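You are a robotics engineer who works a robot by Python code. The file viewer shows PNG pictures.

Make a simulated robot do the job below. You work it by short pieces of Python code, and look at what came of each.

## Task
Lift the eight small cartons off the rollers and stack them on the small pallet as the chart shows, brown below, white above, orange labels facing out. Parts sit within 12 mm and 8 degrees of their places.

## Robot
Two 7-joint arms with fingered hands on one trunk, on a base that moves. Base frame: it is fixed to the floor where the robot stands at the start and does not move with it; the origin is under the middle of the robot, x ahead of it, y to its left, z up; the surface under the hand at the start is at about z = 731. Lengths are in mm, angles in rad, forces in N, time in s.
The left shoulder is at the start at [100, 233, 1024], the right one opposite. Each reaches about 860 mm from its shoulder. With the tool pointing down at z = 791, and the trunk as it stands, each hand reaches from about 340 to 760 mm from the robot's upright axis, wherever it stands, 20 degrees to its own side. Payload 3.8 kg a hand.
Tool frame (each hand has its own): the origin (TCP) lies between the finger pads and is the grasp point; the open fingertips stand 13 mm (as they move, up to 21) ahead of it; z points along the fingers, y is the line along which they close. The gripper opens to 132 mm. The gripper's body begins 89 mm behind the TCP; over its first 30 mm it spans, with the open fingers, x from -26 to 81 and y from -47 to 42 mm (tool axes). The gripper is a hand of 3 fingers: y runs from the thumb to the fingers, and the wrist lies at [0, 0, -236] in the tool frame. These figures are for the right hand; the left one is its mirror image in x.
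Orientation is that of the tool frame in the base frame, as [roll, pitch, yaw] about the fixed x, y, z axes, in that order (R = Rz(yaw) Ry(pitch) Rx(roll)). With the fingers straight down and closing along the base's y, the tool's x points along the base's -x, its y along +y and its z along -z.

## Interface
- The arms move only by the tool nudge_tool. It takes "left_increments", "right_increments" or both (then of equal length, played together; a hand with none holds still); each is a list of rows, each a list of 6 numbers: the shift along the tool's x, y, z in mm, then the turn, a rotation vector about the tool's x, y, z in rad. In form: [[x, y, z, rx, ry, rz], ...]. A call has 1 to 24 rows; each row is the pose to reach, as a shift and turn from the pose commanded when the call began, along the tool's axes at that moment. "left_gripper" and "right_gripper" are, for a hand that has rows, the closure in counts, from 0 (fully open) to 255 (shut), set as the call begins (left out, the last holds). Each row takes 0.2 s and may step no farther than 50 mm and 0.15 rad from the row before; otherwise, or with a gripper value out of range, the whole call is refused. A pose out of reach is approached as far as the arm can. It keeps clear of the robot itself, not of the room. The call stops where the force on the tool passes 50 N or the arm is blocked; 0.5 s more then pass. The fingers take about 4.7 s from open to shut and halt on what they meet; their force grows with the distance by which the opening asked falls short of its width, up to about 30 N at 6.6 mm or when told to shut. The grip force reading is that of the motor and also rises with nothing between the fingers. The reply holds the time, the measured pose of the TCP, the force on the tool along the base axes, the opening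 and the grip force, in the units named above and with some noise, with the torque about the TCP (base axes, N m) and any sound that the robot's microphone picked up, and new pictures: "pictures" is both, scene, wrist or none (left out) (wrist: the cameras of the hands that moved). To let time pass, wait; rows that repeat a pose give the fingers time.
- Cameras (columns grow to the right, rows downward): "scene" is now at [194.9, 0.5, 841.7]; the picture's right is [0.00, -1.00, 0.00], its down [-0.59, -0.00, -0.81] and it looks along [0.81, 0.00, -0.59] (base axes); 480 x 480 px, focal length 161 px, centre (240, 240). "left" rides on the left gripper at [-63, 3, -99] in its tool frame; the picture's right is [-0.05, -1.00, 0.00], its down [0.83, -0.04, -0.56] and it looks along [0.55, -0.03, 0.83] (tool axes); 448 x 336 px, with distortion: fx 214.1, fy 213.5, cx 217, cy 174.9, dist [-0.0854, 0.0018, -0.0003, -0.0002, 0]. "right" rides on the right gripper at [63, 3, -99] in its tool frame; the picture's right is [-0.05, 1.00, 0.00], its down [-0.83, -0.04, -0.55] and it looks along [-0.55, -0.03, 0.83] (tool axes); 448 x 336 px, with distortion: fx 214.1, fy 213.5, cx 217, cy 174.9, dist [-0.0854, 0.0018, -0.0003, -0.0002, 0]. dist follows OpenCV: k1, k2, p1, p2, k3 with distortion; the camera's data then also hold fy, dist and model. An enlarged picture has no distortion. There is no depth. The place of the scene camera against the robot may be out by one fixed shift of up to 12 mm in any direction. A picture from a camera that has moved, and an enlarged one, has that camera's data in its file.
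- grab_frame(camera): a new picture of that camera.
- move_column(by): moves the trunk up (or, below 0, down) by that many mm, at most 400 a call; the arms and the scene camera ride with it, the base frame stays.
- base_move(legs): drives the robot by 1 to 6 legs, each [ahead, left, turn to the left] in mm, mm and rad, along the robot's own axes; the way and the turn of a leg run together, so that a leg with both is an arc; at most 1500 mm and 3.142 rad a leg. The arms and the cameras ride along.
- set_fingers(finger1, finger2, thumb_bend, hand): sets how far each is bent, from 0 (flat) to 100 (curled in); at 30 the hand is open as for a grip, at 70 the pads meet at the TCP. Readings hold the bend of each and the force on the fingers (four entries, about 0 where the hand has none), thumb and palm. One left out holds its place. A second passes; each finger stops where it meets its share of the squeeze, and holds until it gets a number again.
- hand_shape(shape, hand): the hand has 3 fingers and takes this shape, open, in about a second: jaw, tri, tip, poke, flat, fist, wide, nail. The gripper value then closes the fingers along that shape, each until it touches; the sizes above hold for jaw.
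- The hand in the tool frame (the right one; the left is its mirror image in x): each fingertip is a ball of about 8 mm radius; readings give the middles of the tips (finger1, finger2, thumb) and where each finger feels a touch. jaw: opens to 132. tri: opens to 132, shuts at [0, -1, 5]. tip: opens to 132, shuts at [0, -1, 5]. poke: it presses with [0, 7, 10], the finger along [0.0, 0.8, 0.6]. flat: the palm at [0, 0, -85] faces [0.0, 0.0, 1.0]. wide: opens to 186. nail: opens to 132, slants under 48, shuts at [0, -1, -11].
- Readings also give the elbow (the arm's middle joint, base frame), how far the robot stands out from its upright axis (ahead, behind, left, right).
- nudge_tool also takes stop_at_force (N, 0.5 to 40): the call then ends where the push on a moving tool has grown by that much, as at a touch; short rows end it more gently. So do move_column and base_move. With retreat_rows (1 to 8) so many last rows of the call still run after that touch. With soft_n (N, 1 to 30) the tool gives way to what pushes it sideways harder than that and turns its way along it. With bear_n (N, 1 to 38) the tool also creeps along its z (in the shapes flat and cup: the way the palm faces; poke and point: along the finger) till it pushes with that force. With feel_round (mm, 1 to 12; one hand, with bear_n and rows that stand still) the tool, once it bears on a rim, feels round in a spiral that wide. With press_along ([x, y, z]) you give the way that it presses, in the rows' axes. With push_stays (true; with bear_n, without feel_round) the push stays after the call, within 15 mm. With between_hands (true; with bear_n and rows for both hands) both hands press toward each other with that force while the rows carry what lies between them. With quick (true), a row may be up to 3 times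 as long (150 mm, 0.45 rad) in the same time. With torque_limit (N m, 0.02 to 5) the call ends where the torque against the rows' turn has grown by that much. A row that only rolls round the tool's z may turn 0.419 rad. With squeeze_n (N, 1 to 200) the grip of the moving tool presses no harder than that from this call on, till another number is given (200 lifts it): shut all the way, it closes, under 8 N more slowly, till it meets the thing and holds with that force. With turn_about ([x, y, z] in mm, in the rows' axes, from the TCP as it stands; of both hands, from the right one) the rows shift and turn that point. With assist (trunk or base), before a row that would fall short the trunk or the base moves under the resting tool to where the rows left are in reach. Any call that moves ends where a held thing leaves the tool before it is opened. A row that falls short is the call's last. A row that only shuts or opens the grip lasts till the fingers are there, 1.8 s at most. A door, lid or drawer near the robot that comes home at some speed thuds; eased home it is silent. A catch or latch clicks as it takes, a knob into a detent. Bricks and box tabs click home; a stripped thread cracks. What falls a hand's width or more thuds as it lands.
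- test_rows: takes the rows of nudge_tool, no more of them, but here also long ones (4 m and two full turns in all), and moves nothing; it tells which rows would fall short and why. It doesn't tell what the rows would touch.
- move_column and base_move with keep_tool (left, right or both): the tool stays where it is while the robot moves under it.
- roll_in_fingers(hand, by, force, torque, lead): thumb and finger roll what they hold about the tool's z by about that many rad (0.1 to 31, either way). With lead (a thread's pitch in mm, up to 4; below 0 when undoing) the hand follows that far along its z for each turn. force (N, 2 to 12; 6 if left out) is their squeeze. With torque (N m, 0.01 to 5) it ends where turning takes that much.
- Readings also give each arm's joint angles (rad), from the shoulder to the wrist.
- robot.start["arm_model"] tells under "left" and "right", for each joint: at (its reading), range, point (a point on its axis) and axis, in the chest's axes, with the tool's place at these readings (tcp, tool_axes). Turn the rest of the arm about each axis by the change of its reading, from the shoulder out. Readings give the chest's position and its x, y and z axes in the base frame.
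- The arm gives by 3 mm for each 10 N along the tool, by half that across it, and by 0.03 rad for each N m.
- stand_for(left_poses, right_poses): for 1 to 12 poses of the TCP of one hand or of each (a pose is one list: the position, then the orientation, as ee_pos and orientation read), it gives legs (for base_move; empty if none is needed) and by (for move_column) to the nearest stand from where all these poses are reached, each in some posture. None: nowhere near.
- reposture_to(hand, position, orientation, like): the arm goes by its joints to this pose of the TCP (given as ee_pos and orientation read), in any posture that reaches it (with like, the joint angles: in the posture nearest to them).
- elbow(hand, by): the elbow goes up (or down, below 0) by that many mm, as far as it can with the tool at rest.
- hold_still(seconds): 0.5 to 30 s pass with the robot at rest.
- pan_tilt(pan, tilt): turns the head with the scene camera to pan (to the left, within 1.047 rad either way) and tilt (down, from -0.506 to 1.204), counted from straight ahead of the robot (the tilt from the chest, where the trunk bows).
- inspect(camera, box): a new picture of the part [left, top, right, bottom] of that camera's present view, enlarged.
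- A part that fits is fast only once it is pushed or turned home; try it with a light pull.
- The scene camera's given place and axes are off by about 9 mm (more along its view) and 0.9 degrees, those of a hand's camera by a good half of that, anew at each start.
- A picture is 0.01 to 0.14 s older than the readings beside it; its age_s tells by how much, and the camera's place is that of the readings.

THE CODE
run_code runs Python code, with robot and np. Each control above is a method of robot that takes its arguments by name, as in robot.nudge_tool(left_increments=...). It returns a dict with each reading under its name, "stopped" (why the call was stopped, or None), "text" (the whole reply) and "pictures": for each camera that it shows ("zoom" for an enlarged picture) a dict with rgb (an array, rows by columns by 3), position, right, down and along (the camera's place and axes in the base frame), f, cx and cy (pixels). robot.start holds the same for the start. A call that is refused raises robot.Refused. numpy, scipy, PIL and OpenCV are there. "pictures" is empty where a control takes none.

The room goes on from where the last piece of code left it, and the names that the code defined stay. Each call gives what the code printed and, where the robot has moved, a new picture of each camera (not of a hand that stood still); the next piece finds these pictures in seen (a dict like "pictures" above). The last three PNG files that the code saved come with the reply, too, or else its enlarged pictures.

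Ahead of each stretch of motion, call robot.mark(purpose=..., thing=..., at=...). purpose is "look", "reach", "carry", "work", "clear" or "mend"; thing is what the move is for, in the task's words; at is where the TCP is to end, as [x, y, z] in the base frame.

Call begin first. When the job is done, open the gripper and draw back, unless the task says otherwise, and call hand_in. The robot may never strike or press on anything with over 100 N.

Request:
begin()

```text
The code runs in /workdir/runs/start0.
time: 0.0
left_ee_pos: [371.3, -19.3, 954.0]
left_orientation: [3.139, 0.0, 3.14]
left_force: [-0.2, -0.3, -0.5]
left_torque: [0.03, -0.04, -0.01]
left_opening: 132.0
left_finger_force: 0.1
left_shape: jaw
left_bend: [30.0, 30.0, 30.0]
left_finger forces: [0.0, 0.0, 0.0, 0.1, 0.1, 0.1]
left_fingertips: [[-12.4, 73.2, 5.3], [11.6, 74.4, 4.6], [0.3, -75.1, 3.3]]
left_joint angles: [2.222, 0.651, -0.942, 1.911, -1.267, 1.899, 0.264]
left_elbow: [415.7, 256.3, 1086.4]
right_ee_pos: [429.0, -355.4, 923.8]
right_orientation: [3.141, 0.003, -3.14]
right_force: [0.3, 0.1, -0.4]
right_torque: [0.01, 0.01, 0.02]
right_opening: 132.3
right_finger_force: 0.0
right_shape: jaw
right_bend: [30.0, 30.0, 30.0]
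right_finger forces: [0.0, 0.0, 0.1, 0.0, 0.0, 0.1]
right_fingertips: [[11.9, 73.8, 5.5], [-11.7, 73.9, 4.8], [-0.5, -74.4, 3.3]]
right_joint angles: [1.283, 1.637, -0.237, 2.0, -1.302, 1.941, 2.381]
right_elbow: [214.6, -535.8, 1045.6]
trunk travel left (down, up): [-316.0, 166.0]
robot x, y, heading: [2.4, 1.4, 0.002]
stands out: [482.0, 286.0, 325.0, 605.0]
chest position: [52.8, 0.7, 1016.1]
chest axes: [[0.8522, 0.0, -0.5232], [0.0, 1.0, 0.0], [0.5232, 0.0, 0.8522]]
head pan, tilt: [0.005, 0.634]
at 0 s; pictures: scene, right, left
```

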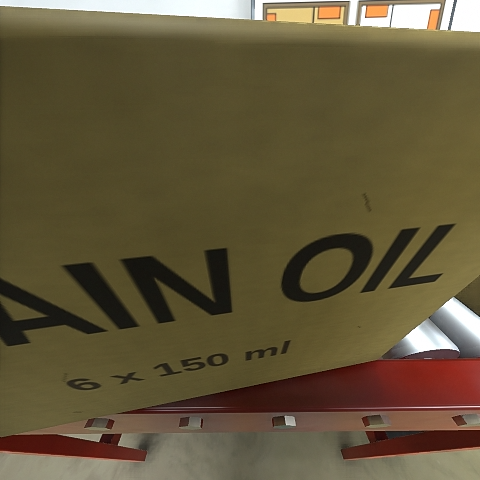

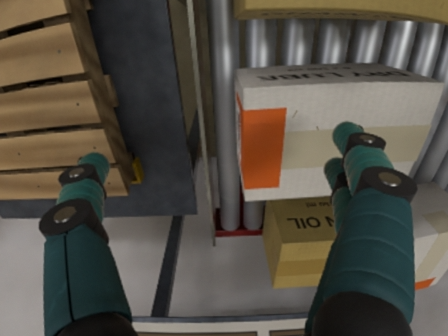

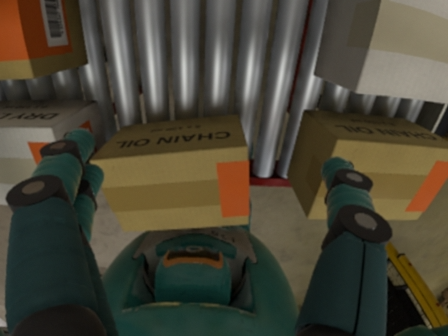

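```python
s=robot.start
for k,v in s.items():
    if k not in('pictures','text'): print(k,':',v)
for c,p in s['pictures'].items():
    print(c,{k:(v if k!='rgb' else v.shape) for k,v in p.items()})
import os; print(os.listdir('.'))
```

```text
stopped : None
time : 0.0
left_ee_pos : [371.3, -19.3, 954.0]
left_orientation : [3.139, 0.0, 3.14]
left_force : [-0.2, -0.3, -0.5]
left_torque : [0.03, -0.04, -0.01]
left_opening : 132.0
left_finger_force : 0.1
left_shape : jaw
left_bend : [30.0, 30.0, 30.0]
left_finger forces : [0.0, 0.0, 0.0, 0.1, 0.1, 0.1]
left_fingertips : [[-12.4, 73.2, 5.3], [11.6, 74.4, 4.6], [0.3, -75.1, 3.3]]
left_joint angles : [2.222, 0.651, -0.942, 1.911, -1.267, 1.899, 0.264]
left_elbow : [415.7, 256.3, 1086.4]
right_ee_pos : [429.0, -355.4, 923.8]
right_orientation : [3.141, 0.003, -3.14]
right_force : [0.3, 0.1, -0.4]
right_torque : [0.01, 0.01, 0.02]
right_opening : 132.3
right_finger_force : 0.0
right_shape : jaw
right_bend : [30.0, 30.0, 30.0]
right_finger forces : [0.0, 0.0, 0.1, 0.0, 0.0, 0.1]
right_fingertips : [[11.9, 73.8, 5.5], [-11.7, 73.9, 4.8], [-0.5, -74.4, 3.3]]
right_joint angles : [1.283, 1.637, -0.237, 2.0, -1.302, 1.941, 2.381]
right_elbow : [214.6, -535.8, 1045.6]
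trunk travel left (down, up) : [-316.0, 166.0]
robot x, y, heading : [2.4, 1.4, 0.002]
stands out : [482.0, 286.0, 325.0, 605.0]
chest position : [52.8, 0.7, 1016.1]
chest axes : [[0.8522, 0.0, -0.5232], [0.0, 1.0, 0.0], [0.5232, 0.0, 0.8522]]
head pan, tilt : [0.005, 0.634]
arm_model : {'left': {'at': [2.22146, 0.65048, -0.94213, 1.91201, -1.26746, 1.89805, 0.26267], 'range': [[-1.15192, 2.96706], [-0.40143, 2.56563], [-2.56563, 2.56563], [0.03491, 2.51327], [-2.86234, 2.86234], [-2.00713, 2.00713], [-3.00197, 3.00197]], 'point': [[20.0, 173.9, 0.0], [36.2, 233.2, 31.3], [108.5, 248.7, 93.7], [273.2, 257.8, 250.6], [256.7, 166.1, 286.2], [180.3, -19.0, 315.6], [209.1, -19.0, 268.7]], 'axis': [[0.0, -0.9553, -0.2955], [-0.6057, -0.2351, 0.7601], [-0.7473, -0.1599, -0.645], [0.6506, -0.3736, -0.6612], [0.3775, 0.9146, -0.1453], [0.8232, -0.2595, 0.505], [-0.5229, -0.0002, 0.8524]], 'slides': [False, False, False, False, False, False, False], 'tcp': [303.9, -18.9, 114.1], 'tool_axes': [[-0.8524, -0.0002, -0.5229], [-0.0003, 1.0, 0.0001], [0.5229, 0.0002, -0.8524]]}, 'right': {'at': [1.28299, 1.63799, -0.23736, 2.00032, -1.30114, 1.94081, 2.38011], 'range': [[-1.15192, 2.96706], [-0.40143, 2.56563], [-2.56563, 2.56563], [0.03491, 2.51327], [-2.86234, 2.86234], [-2.00713, 2.00713], [-3.00197, 3.00197]], 'point': [[20.0, -173.9, 0.0], [39.6, -238.6, 14.0], [61.0, -330.4, 35.7], [125.6, -535.4, 110.5], [171.7, -492.8, 188.0], [244.2, -356.2, 318.5], [273.0, -356.2, 271.6]], 'axis': [[0.0, -0.9553, 0.2955], [-0.2838, -0.2834, -0.916], [0.2213, -0.9489, 0.225], [-0.84, -0.0683, 0.5382], [0.3582, 0.6752, 0.6448], [-0.6165, 0.6897, -0.3798], [0.5242, -0.0004, -0.8516]], 'slides': [False, False, False, False, False, False, False], 'tcp': [368.1, -356.3, 117.2], 'tool_axes': [[-0.8516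, -0.0005, -0.5242], [-0.0002, 1.0, -0.0006], [0.5242, -0.0004, -0.8516]]}}
scene {'position': array([1.949e+02, 5.000e-01, 8.417e+02]), 'right': array([ 0.0046, -1.    ,  0.    ]), 'down': array([-0.5925, -0.0027, -0.8056]), 'along': array([ 0.8056,  0.0037, -0.5925]), 'f': 160.9, 'cx': 240.0, 'cy': 240.0, 'age_s': 0.024, 'rgb': (480, 480, 3)}
right {'position': array([ 366. , -352.3, 1023.9]), 'right': array([ 0.0521,  0.9987, -0.002 ]), 'down': array([ 0.8302, -0.0422,  0.5559]), 'along': array([ 0.555 , -0.0306, -0.8313]), 'f': 214.1, 'cx': 217.0, 'cy': 174.9, 'fy': 213.5, 'dist': array([-0.0854,  0.0018, -0.0003, -0.0002,  0.    ]), 'model': 'radial', 'age_s': 0.033, 'rgb': (336, 448, 3)}
left {'position': array([ 434. ,  -14.9, 1052.9]), 'right': array([ 0.0522, -0.9986, -0.    ]), 'down': array([-0.8297, -0.0434,  0.5564]), 'along': array([-0.5557, -0.029 , -0.8309]), 'f': 214.1, 'cx': 217.0, 'cy': 174.9, 'fy': 213.5, 'dist': array([-0.0854,  0.0018, -0.0003, -0.0002,  0.    ]), 'model': 'radial', 'age_s': 0.03, 'rgb': (336, 448, 3)}
['now.json', '.link', '.new', '.mark', '.shown', 'printed.txt', 'pics']
at 0 s; pictures: none, as the robot has not moved
```

```python
from PIL import Image
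import cv2
def save(rgb,name,scale=1):
    im=Image.fromarray(np.asarray(rgb).astype(np.uint8))
    if scale!=1: im=im.resize((int(im.width*scale),int(im.height*scale)),Image.LANCZOS)
    im.save(name)
save(s['pictures']['right']['rgb'],'a.png',2.2)
save(s['pictures']['left']['rgb'],'b.png',2.2)
r=robot.inspect(camera='scene',box=[240,0,480,120])
print({k:(v if k!='rgb' else v.shape) for k,v in r['pictures']['zoom'].items()})
save(r['pictures']['zoom']['rgb'],'c.png',1)
```

```text
{'position': array([1.949e+02, 5.000e-01, 8.417e+02]), 'right': array([ 0.0046, -1.    ,  0.    ]), 'down': array([-0.5925, -0.0027, -0.8056]), 'along': array([ 0.8056,  0.0037, -0.5925]), 'f': 321.7, 'cx': 0.0, 'cy': 480.0, 'age_s': 0.024, 'rgb': (480, 480, 3)}
at 0 s; pictures: a.png, b.png, c.png
```

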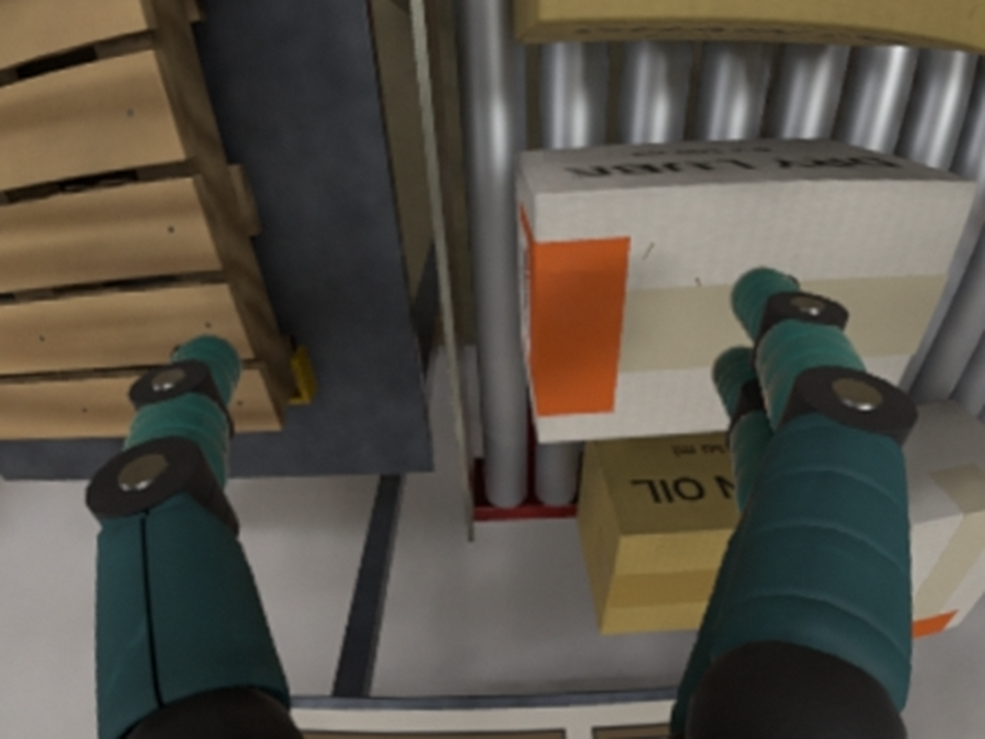

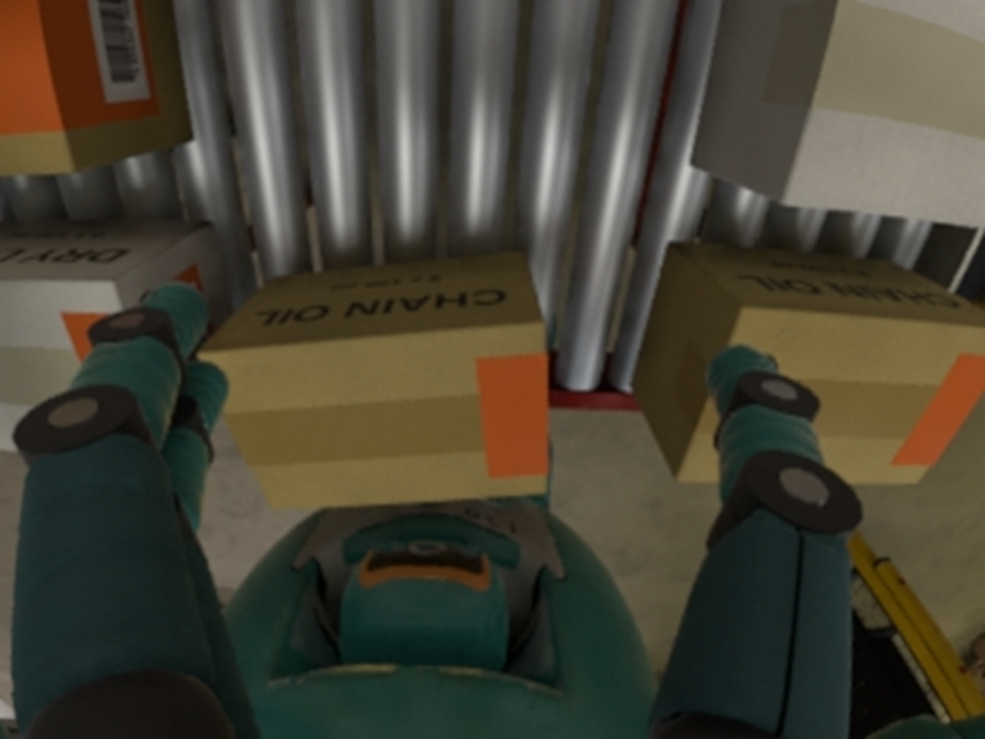

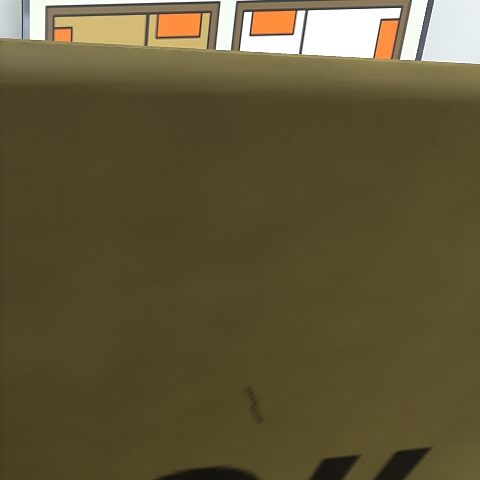

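```python
robot.mark(purpose='look',thing='cartons, pallet and chart',at=[429,-355,1090])
r=robot.move_column(by=166)
print(r['text'])
```

```text
time: 2.6
left_ee_pos: [373.8, -18.5, 1118.8]
left_orientation: [3.138, -0.004, -3.141]
left_force: [0.3, 0.2, 0.3]
left_torque: [0.02, 0.0, 0.02]
left_opening: 132.0
left_finger_force: 0.0
left_shape: jaw
left_bend: [30.0, 30.0, 30.0]
left_finger forces: [0.0, 0.0, 0.1, 0.0, 0.0, 0.0]
left_fingertips: [[-12.4, 73.2, 5.3], [11.6, 74.4, 4.6], [0.3, -75.1, 3.3]]
left_joint angles: [1.833, 0.574, -1.037, 1.682, -1.326, 1.822, -0.019]
left_elbow: [339.0, 266.4, 1274.8]
right_ee_pos: [429.5, -355.0, 1086.7]
right_orientation: [3.139, 0.001, -3.14]
right_force: [0.5, 0.2, -0.2]
right_torque: [0.0, -0.01, 0.0]
right_opening: 132.3
right_finger_force: 0.1
right_shape: jaw
right_bend: [30.0, 30.0, 30.0]
right_finger forces: [0.1, 0.0, 0.1, 0.1, 0.1, 0.1]
right_fingertips: [[11.9, 73.8, 5.5], [-11.7, 73.9, 4.8], [-0.5, -74.4, 3.3]]
right_joint angles: [1.21, 1.36, -0.623, 1.754, -1.459, 1.937, 2.267]
right_elbow: [196.6, -511.7, 1212.5]
trunk travel left (down, up): [-482.0, 0.0]
robot x, y, heading: [2.5, 1.4, 0.002]
stands out: [480.0, 280.0, 326.0, 583.0]
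chest position: [-16.5, -0.5, 1182.4]
chest axes: [[0.9924, 0.0001, -0.1233], [-0.0001, 1.0, 0.0001], [0.1233, -0.0001, 0.9924]]
head pan, tilt: [0.005, 0.634]
at 3 s; pictures: scene, right, left
```

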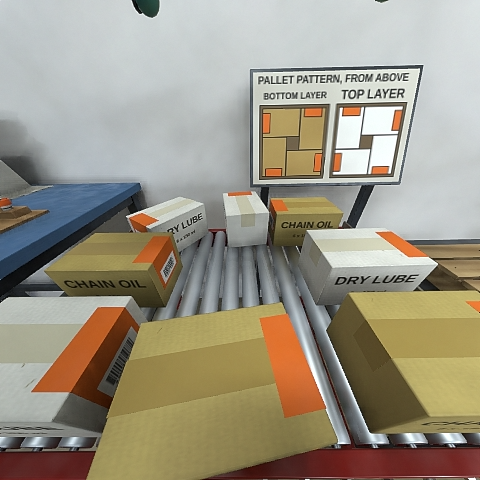

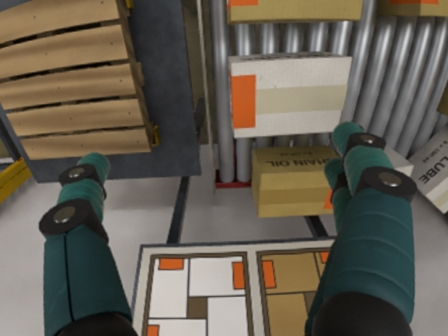

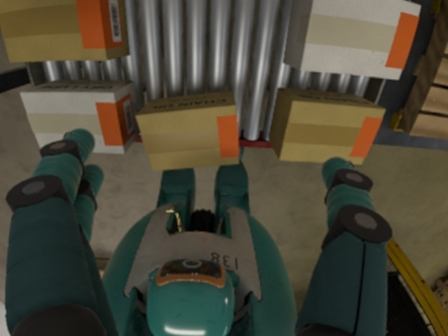

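```python
def info(p): return {k:(np.round(v,4).tolist() if k!='rgb' and not isinstance(v,str) else (v.shape if k=='rgb' else v)) for k,v in p.items()}
V={}
for c in seen: 
    print(c,info(seen[c])); V['up_'+c]=seen[c]
for c in s['pictures']: V['st_'+c]=s['pictures'][c]
r=robot.inspect(camera='scene',box=[245,50,430,200]); V['chart']=r['pictures']['zoom']
save(V['chart']['rgb'],'a.png',2)
save(seen['scene']['rgb'],'b.png',2)
```

```text
scene {'position': [216.5, 0.4, 1043.3], 'right': [0.0046, -1.0, -0.0001], 'down': [-0.5932, -0.0027, -0.805], 'along': [0.805, 0.0038, -0.5933], 'f': 160.9, 'cx': 240.0, 'cy': 240.0, 'age_s': 0.026, 'rgb': (480, 480, 3)}
right {'position': [366.7, -352.8, 1186.1], 'right': [0.0504, 0.9987, 0.0019], 'down': [0.8318, -0.043, 0.5533], 'along': [0.5528, -0.0263, -0.833], 'f': 214.1, 'cx': 217.0, 'cy': 174.9, 'fy': 213.5, 'dist': [-0.0854, 0.0018, -0.0003, -0.0002, 0.0], 'model': 'radial', 'age_s': 0.035, 'rgb': (336, 448, 3)}
left {'position': [435.6, -16.1, 1217.6], 'right': [0.0517, -0.9987, -0.0048], 'down': [-0.8271, -0.0455, 0.5603], 'along': [-0.5598, -0.025, -0.8283], 'f': 214.1, 'cx': 217.0, 'cy': 174.9, 'fy': 213.5, 'dist': [-0.0854, 0.0018, -0.0003, -0.0002, 0.0], 'model': 'radial', 'age_s': 0.032, 'rgb': (336, 448, 3)}
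at 3 s; pictures: a.png, b.png
```

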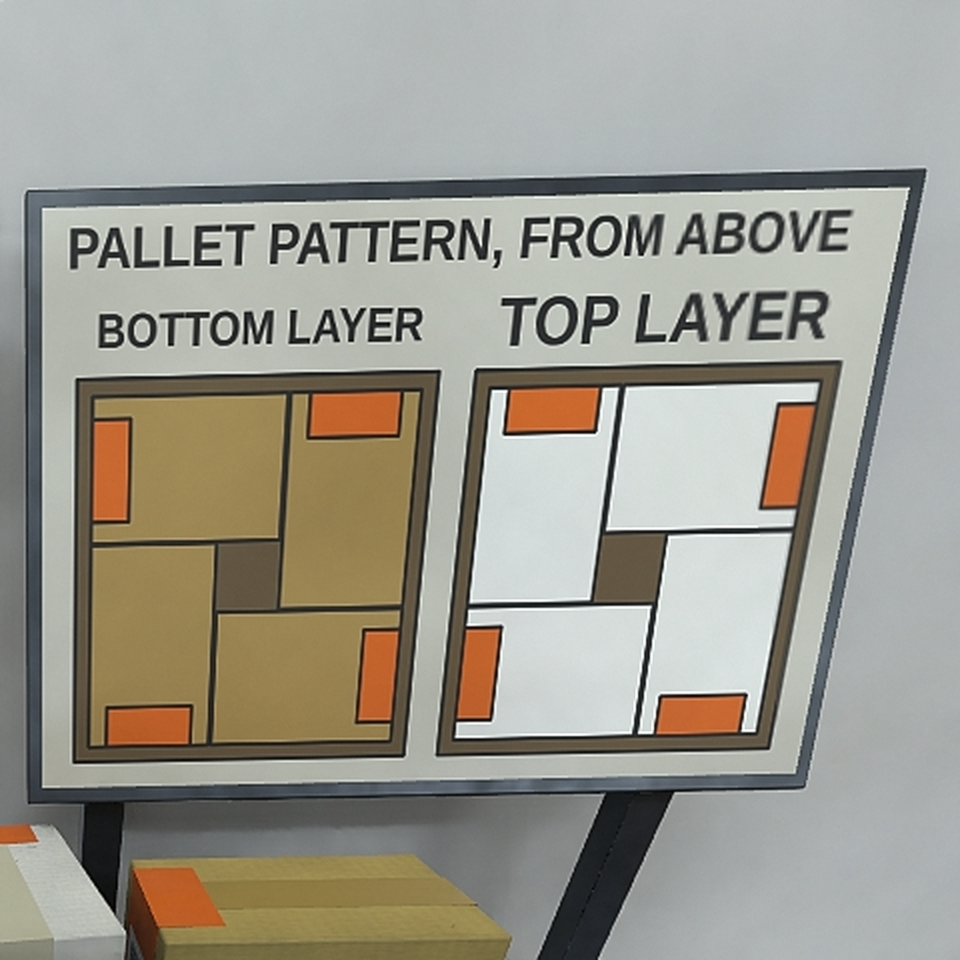

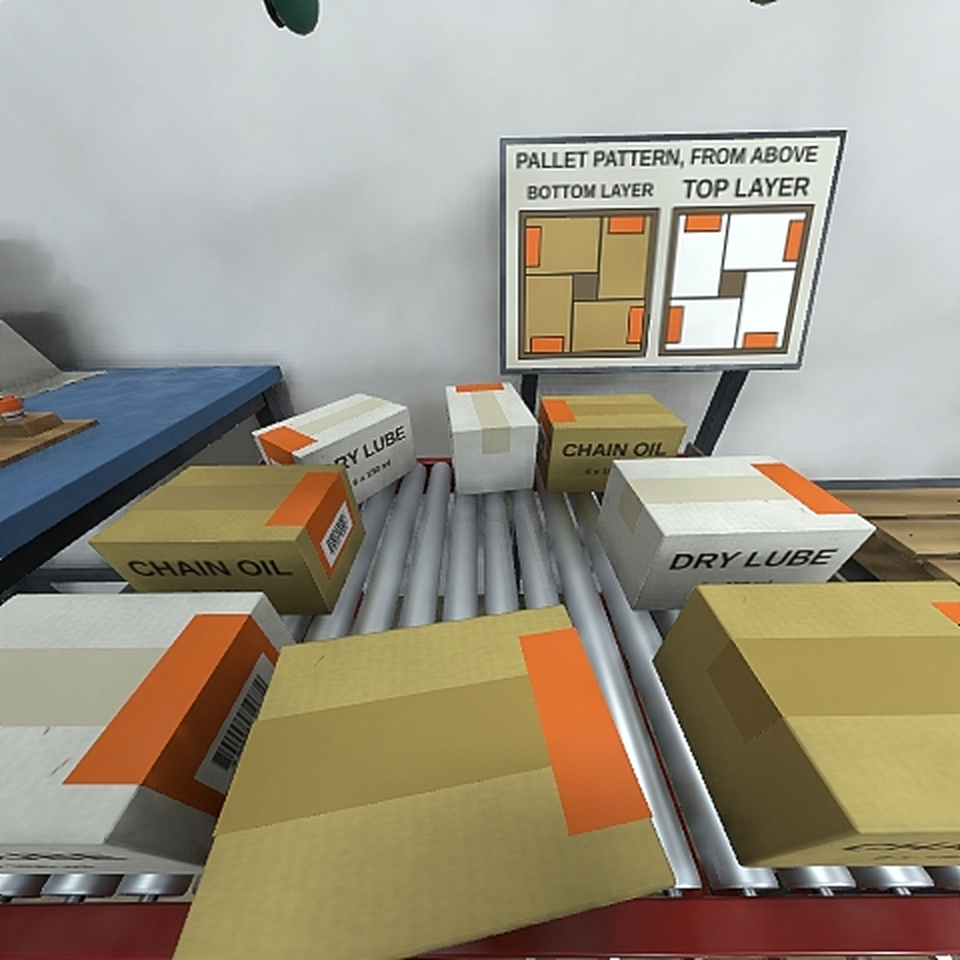

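```python
def tiles(prefix,cam='scene',boxes=None):
    for i,b in enumerate(boxes):
        V[f'{prefix}{i}']=robot.inspect(camera=cam,box=b)['pictures']['zoom']
tiles('upT',boxes=[[110,170,230,290],[205,160,355,310],[290,190,450,350],[30,190,190,350],[0,280,200,480],[80,220,340,480],[280,270,480,470]])
V['upR']=robot.inspect(camera='right',box=[0,0,448,336])['pictures']['zoom']
V['upL']=robot.inspect(camera='left',box=[0,0,448,336])['pictures']['zoom']
print(info(V['upR']))
robot.mark(purpose='look',thing='small pallet',at=[429,-355,1087])
r=robot.pan_tilt(pan=-0.95,tilt=0.6)
V['pan_scene']=r['pictures']['scene']; print(info(V['pan_scene']))
save(V['pan_scene']['rgb'],'a.png',2)
save(V['upR']['rgb'],'b.png',2)
save(V['upL']['rgb'],'c.png',2)
```

```text
{'position': [366.7, -352.8, 1186.1], 'right': [0.0504, 0.9987, 0.0019], 'down': [0.8318, -0.043, 0.5533], 'along': [0.5528, -0.0263, -0.833], 'f': 156.0, 'cx': 209.3, 'cy': 176.9, 'age_s': 0.035, 'rgb': (333, 448, 3)}
{'position': [184.1, -78.1, 1047.3], 'right': [-0.7173, -0.6968, 0.0], 'down': [-0.3933, 0.4048, -0.8255], 'along': [0.5752, -0.5921, -0.5644], 'f': 160.9, 'cx': 240.0, 'cy': 240.0, 'age_s': 0.036, 'rgb': (480, 480, 3)}
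at 4 s; pictures: scene, a.png, b.png, c.png
```

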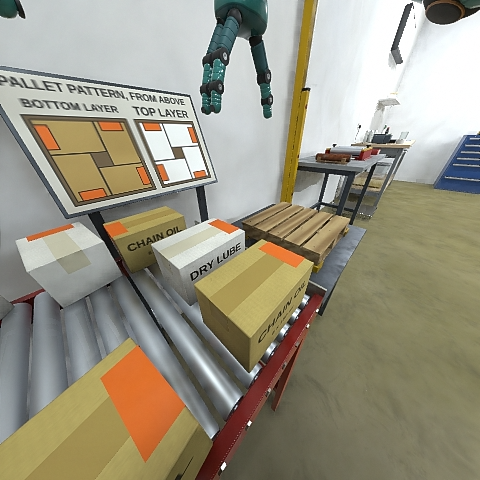

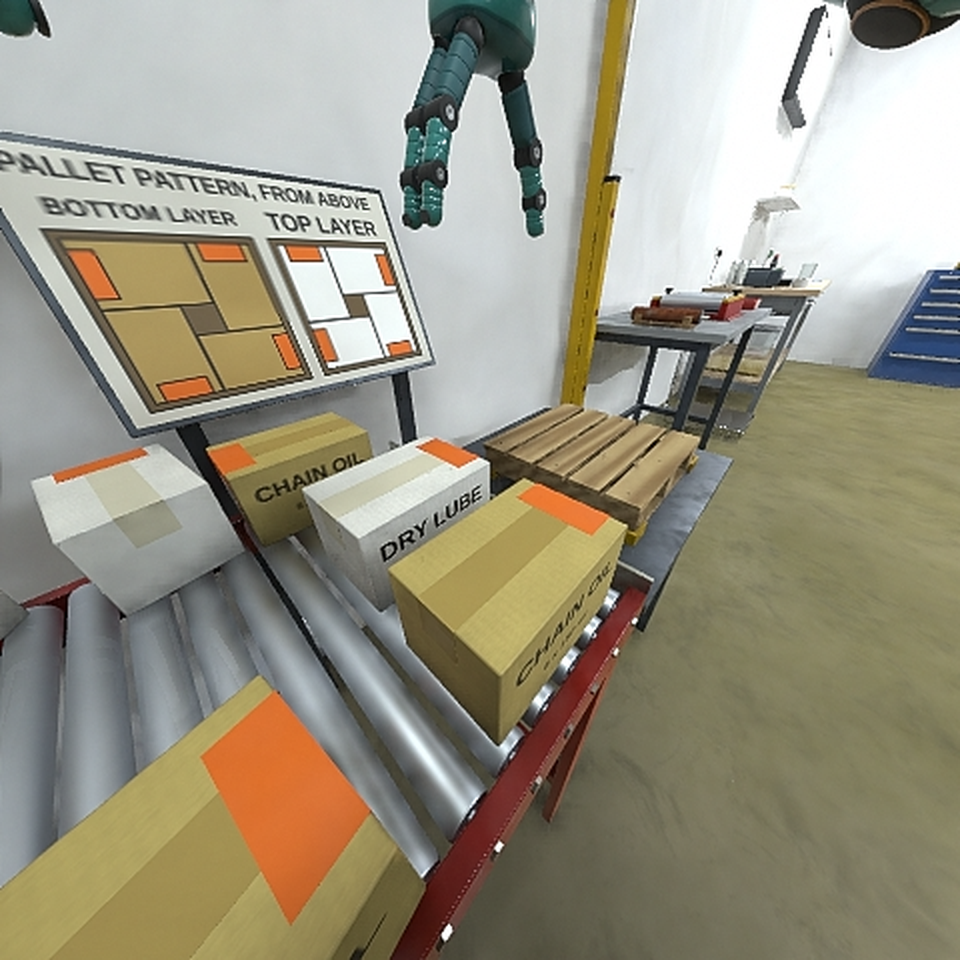

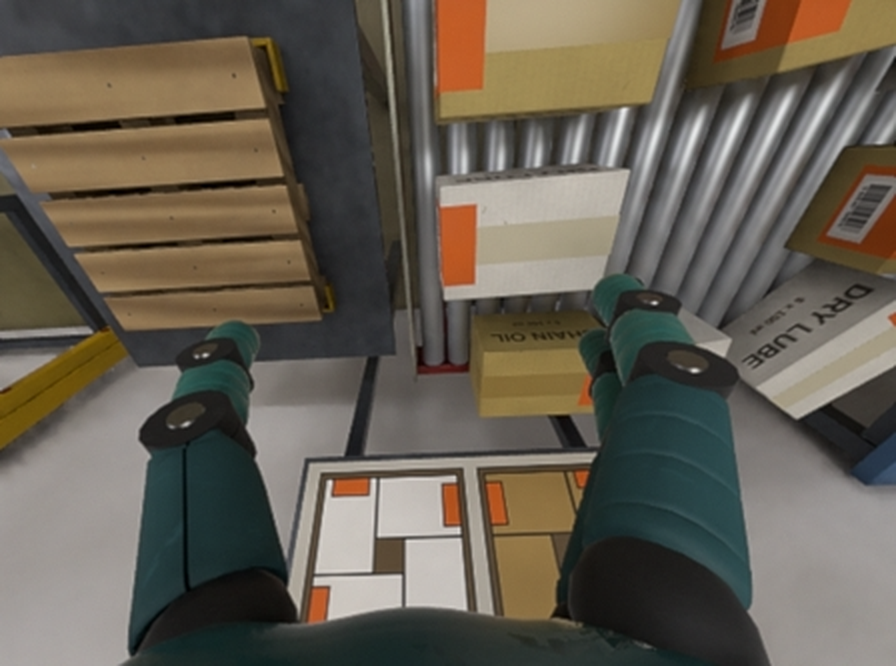

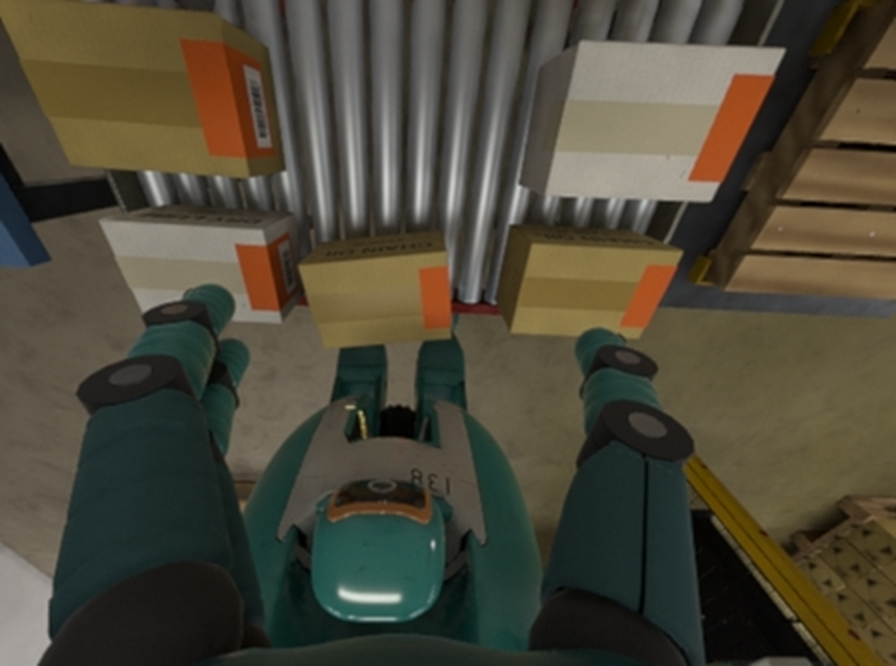

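```python
print(r['text'])
r=robot.grab_frame(camera='scene'); V['pan_scene']=r['pictures']['scene']; print(info(V['pan_scene']))
tiles('panT',boxes=[[230,175,375,320],[140,205,325,390],[0,185,190,375],[0,290,220,480]])
tiles('upRT',cam='right',boxes=[[0,0,224,168],[0,60,224,228],[200,0,424,168],[224,100,448,268]])
tiles('upLT',cam='left',boxes=[[0,0,224,168],[112,40,336,208],[224,0,448,168]])
def ray(p,u,v):
    x=(u-p['cx'])/p['f']; y=(v-p['cy'])/p.get('fy',p['f'])
    if 'dist' in p:
        K=np.array([[p['f'],0,p['cx']],[0,p['fy'],p['cy']],[0,0,1.]])
        x,y=cv2.undistortPointsIter(np.array([[[u,v]]],float),K,np.array(p['dist']),None,None,(3,100,1e-9))[0,0]
    d=x*np.array(p['right'])+y*np.array(p['down'])+np.array(p['along'])
    return np.array(p['position'],float),d/np.linalg.norm(d)
def atz(p,u,v,z):
    o,d=ray(p,u,v); return o+d*(z-o[2])/d[2]
def tri(obs):
    A=np.zeros((3,3));b=np.zeros(3);R=[]
    for p,u,v in obs:
        o,d=ray(p,u,v);M=np.eye(3)-np.outer(d,d);A+=M;b+=M@o;R.append((o,M))
    X=np.linalg.solve(A,b); return X,[round(float(np.linalg.norm(M@(X-o))),1) for o,M in R]
def proj(p,X):
    X=np.atleast_2d(X)-p['position']
    z=X@p['along']; x=X@p['right']/z; y=X@p['down']/z
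    if 'dist' in p:
        k1,k2,p1,p2,k3=p['dist']; r2=x*x+y*y; q=1+k1*r2+k2*r2*r2
        x,y=x*q+2*p1*x*y+p2*(r2+2*x*x), y*q+p1*(r2+2*y*y)+2*p2*x*y
    return np.stack([x*p['f']+p['cx'],y*p.get('fy',p['f'])+p['cy']],1)
# white carton mid right: top corners
S,R_,L_,P_=V['up_scene'],V['upR'],V['upL'],V['pan_scene']
for name,ob in {'near-left':[(S,662,542),(R_,629,169),(L_,546,194),(P_,358,541)],
 'near-right':[(S,875,528),(R_,439,187),(L_,712,202),(P_,489,462)],
 'far-right':[(S,772,456),(R_,444,300),(L_,783,49),(P_,430,436)],
 'far-left':[(S,613,461),(L_,580,42),(P_,303,489)]}.items():
    print(name,tri([(p,u/2,v/2) for p,u,v in ob]))
save(V['panT0']['rgb'],'a.png',2);save(V['upRT0']['rgb'],'b.png',2);save(V['panT1']['rgb'],'c.png',2)
```

```text
time: 4.2
left_ee_pos: [372.2, -18.6, 1120.1]
left_orientation: [3.138, -0.003, -3.141]
left_force: [0.4, -0.7, 1.4]
left_torque: [0.01, 0.02, 0.01]
left_opening: 132.0
left_finger_force: 0.0
left_shape: jaw
left_bend: [30.0, 30.0, 30.0]
left_finger forces: [0.0, 0.1, 0.0, 0.0, 0.0, 0.1]
left_fingertips: [[-12.4, 73.2, 5.3], [11.6, 74.4, 4.6], [0.3, -75.1, 3.3]]
left_joint angles: [1.834, 0.574, -1.035, 1.682, -1.326, 1.824, -0.017]
left_elbow: [340.0, 266.1, 1275.0]
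right_ee_pos: [428.0, -355.6, 1088.3]
right_orientation: [3.139, 0.001, -3.14]
right_force: [0.2, 0.5, 0.6]
right_torque: [0.0, 0.03, 0.0]
right_opening: 132.3
right_finger_force: 0.1
right_shape: jaw
right_bend: [30.0, 30.0, 30.0]
right_finger forces: [0.0, 0.0, 0.0, 0.1, 0.0, 0.1]
right_fingertips: [[11.9, 73.8, 5.5], [-11.7, 73.9, 4.8], [-0.5, -74.4, 3.3]]
right_joint angles: [1.213, 1.361, -0.623, 1.754, -1.456, 1.941, 2.267]
right_elbow: [196.6, -511.7, 1212.5]
trunk travel left (down, up): [-482.0, 0.0]
robot x, y, heading: [2.4, 1.4, 0.002]
stands out: [479.0, 280.0, 327.0, 583.0]
chest position: [-18.5, 0.3, 1182.8]
chest axes: [[0.9925, 0.0, -0.122], [0.0, 1.0, 0.0], [0.122, 0.0, 0.9925]]
head pan, tilt: [-0.799, 0.6]
cut short: leg 1
{'position': [184.1, -78.1, 1047.3], 'right': [-0.7173, -0.6968, 0.0], 'down': [-0.3933, 0.4048, -0.8255], 'along': [0.5752, -0.5921, -0.5644], 'f': 160.9, 'cx': 240.0, 'cy': 240.0, 'age_s': 0.036, 'rgb': (480, 480, 3)}
near-left (array([ 397.89197175, -150.69162788,  844.98995626]), [3.1, 4.9, 2.0, 3.3])
near-right (array([ 403.9510351 , -328.1109842 ,  850.02408875]), [6.3, 7.4, 4.5, 6.6])
far-right (array([ 520.77774299, -326.12197499,  845.4761414 ]), [6.5, 4.3, 2.1, 4.5])
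far-left (array([ 513.95495511, -146.21160135,  847.90029708]), [2.5, 1.7, 2.4])
at 4 s; pictures: a.png, b.png, c.png
```

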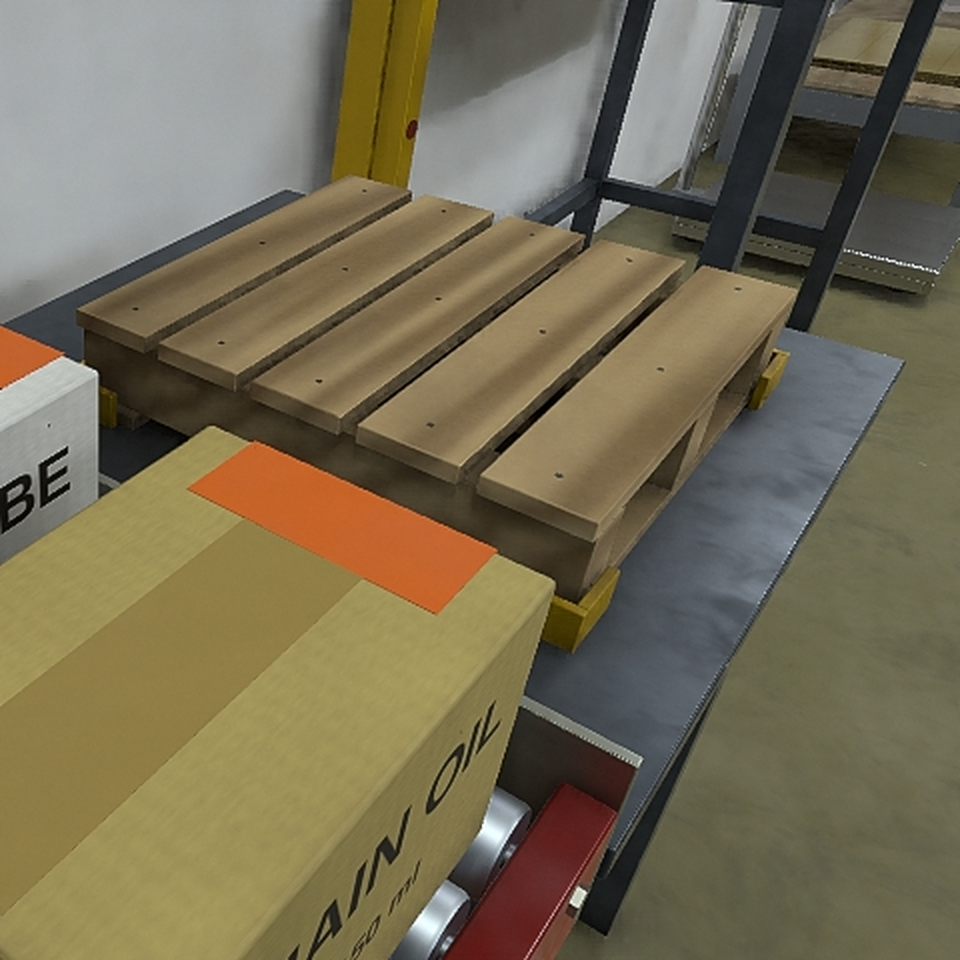

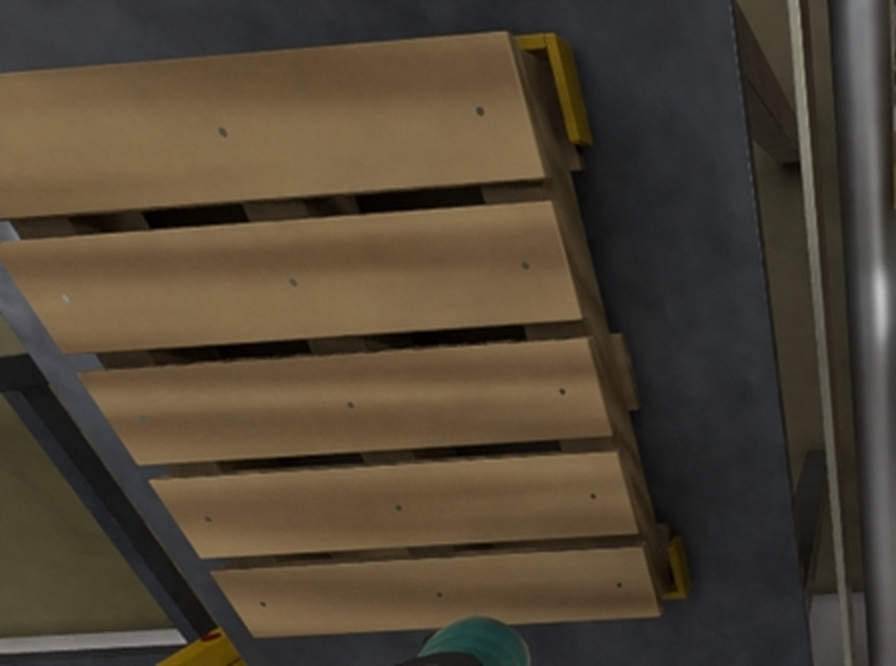

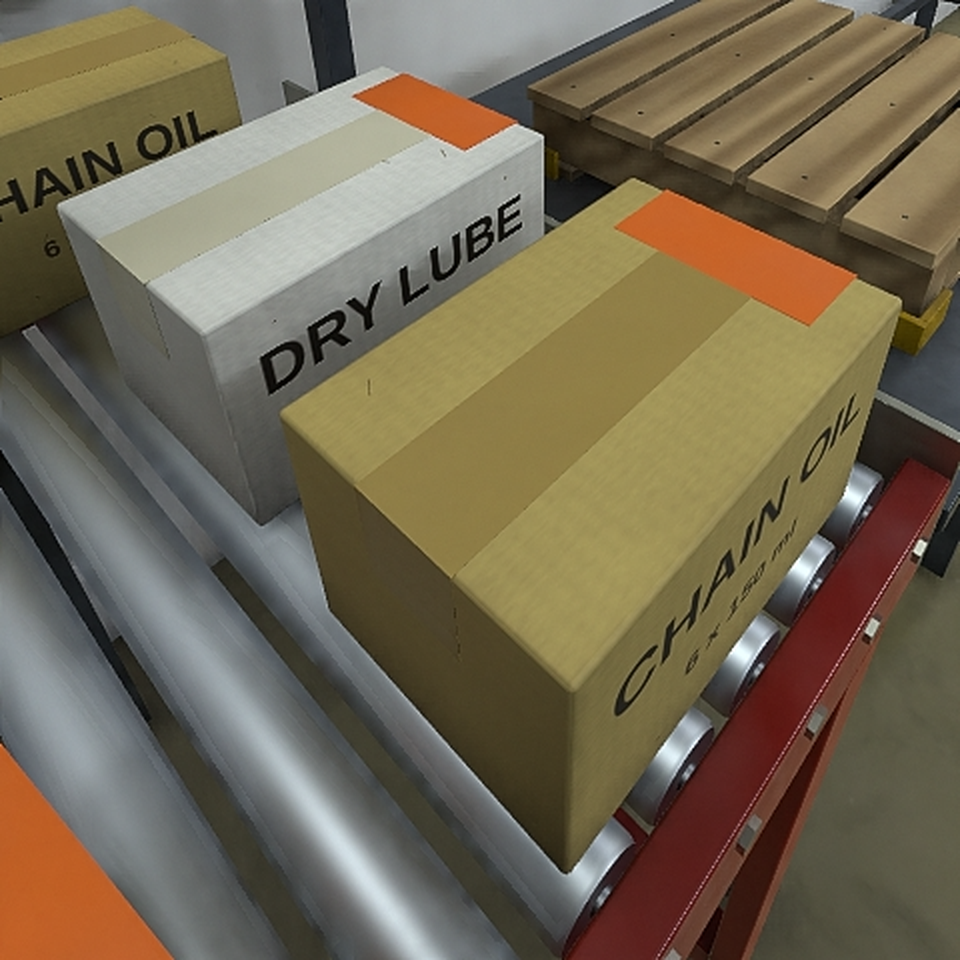

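```python
V['hand']=robot.inspect(camera='scene',box=[175,0,305,130])['pictures']['zoom']
save(V['hand']['rgb'],'a.png',2)
save(V['upT0']['rgb'],'b.png',2);save(V['upT1']['rgb'],'c.png',2)
```

```text
at 4 s; pictures: a.png, b.png, c.png
```

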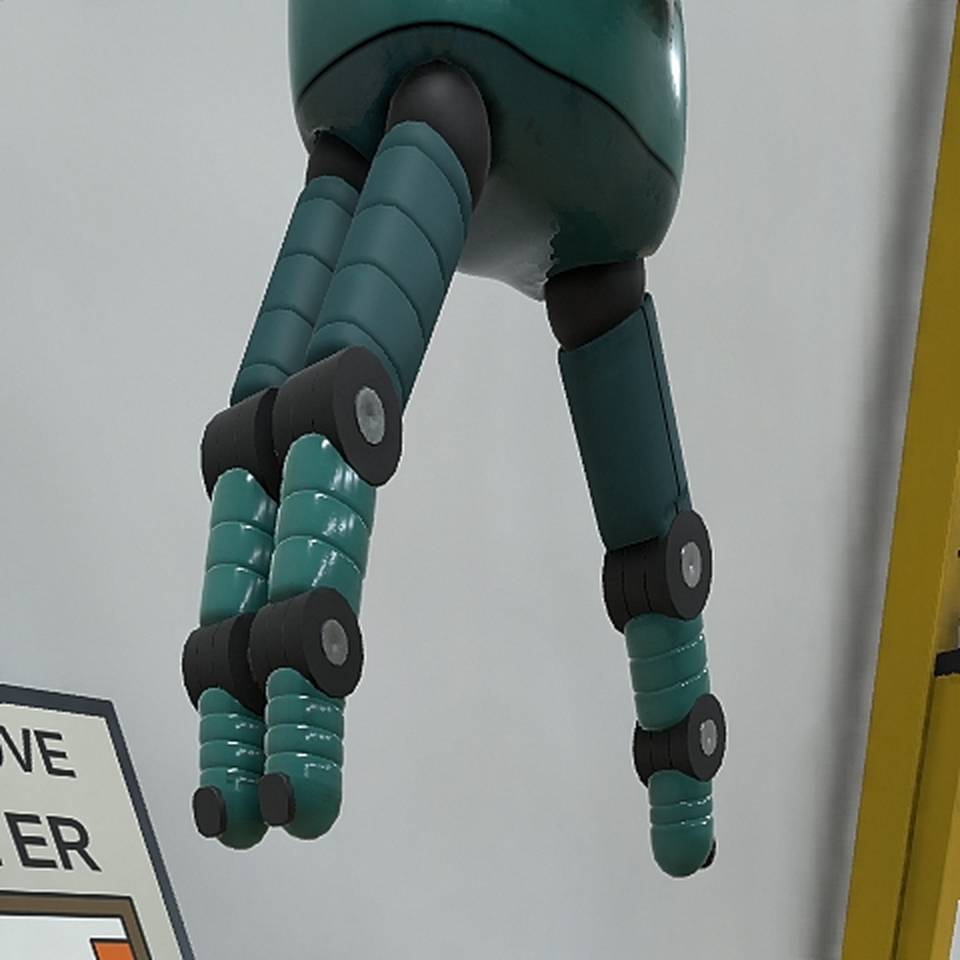

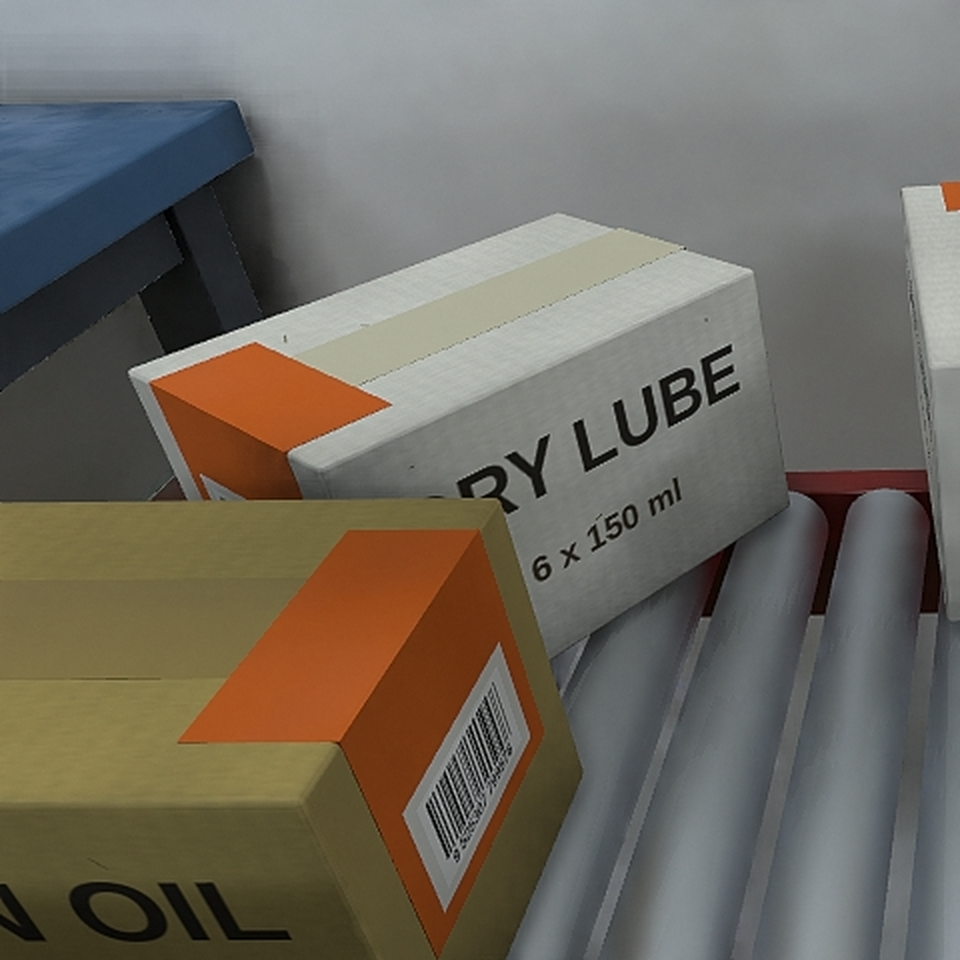

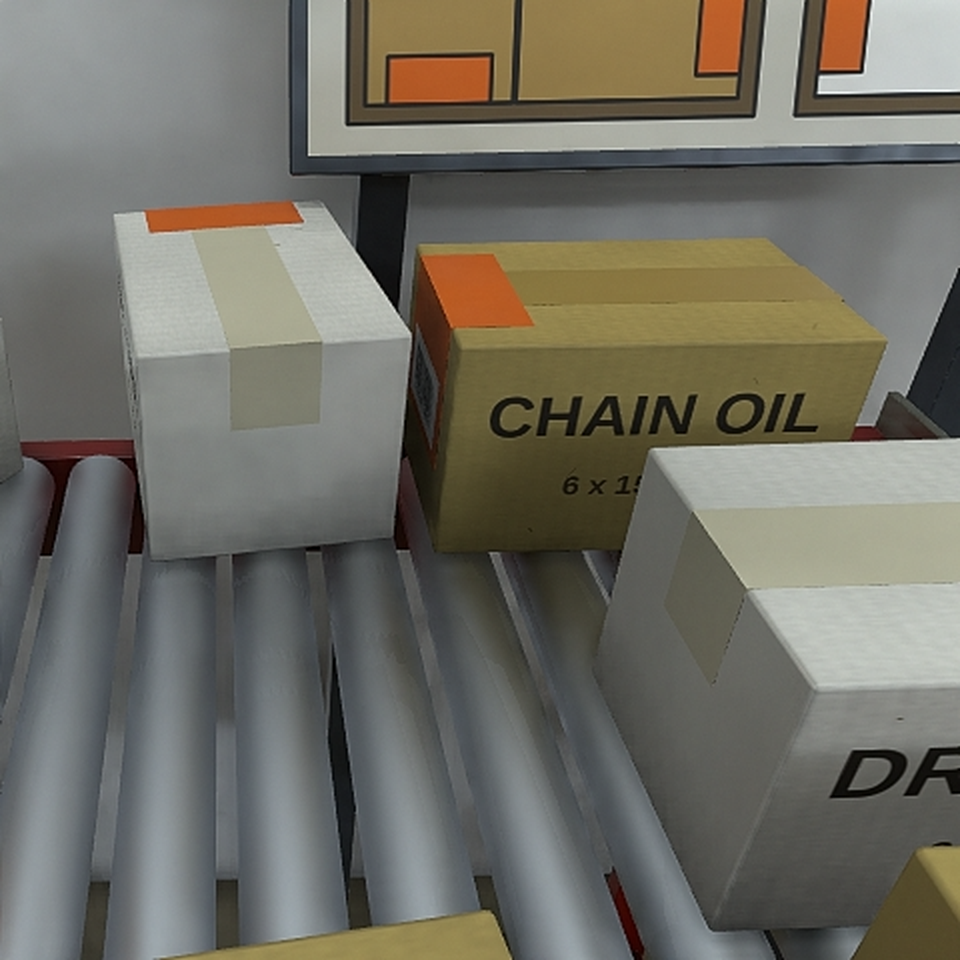

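```python
save(V['upT3']['rgb'],'a.png',2)
save(V['upT4']['rgb'],'b.png',2);save(V['upT5']['rgb'],'c.png',2)
```

```text
at 4 s; pictures: a.png, b.png, c.png
```

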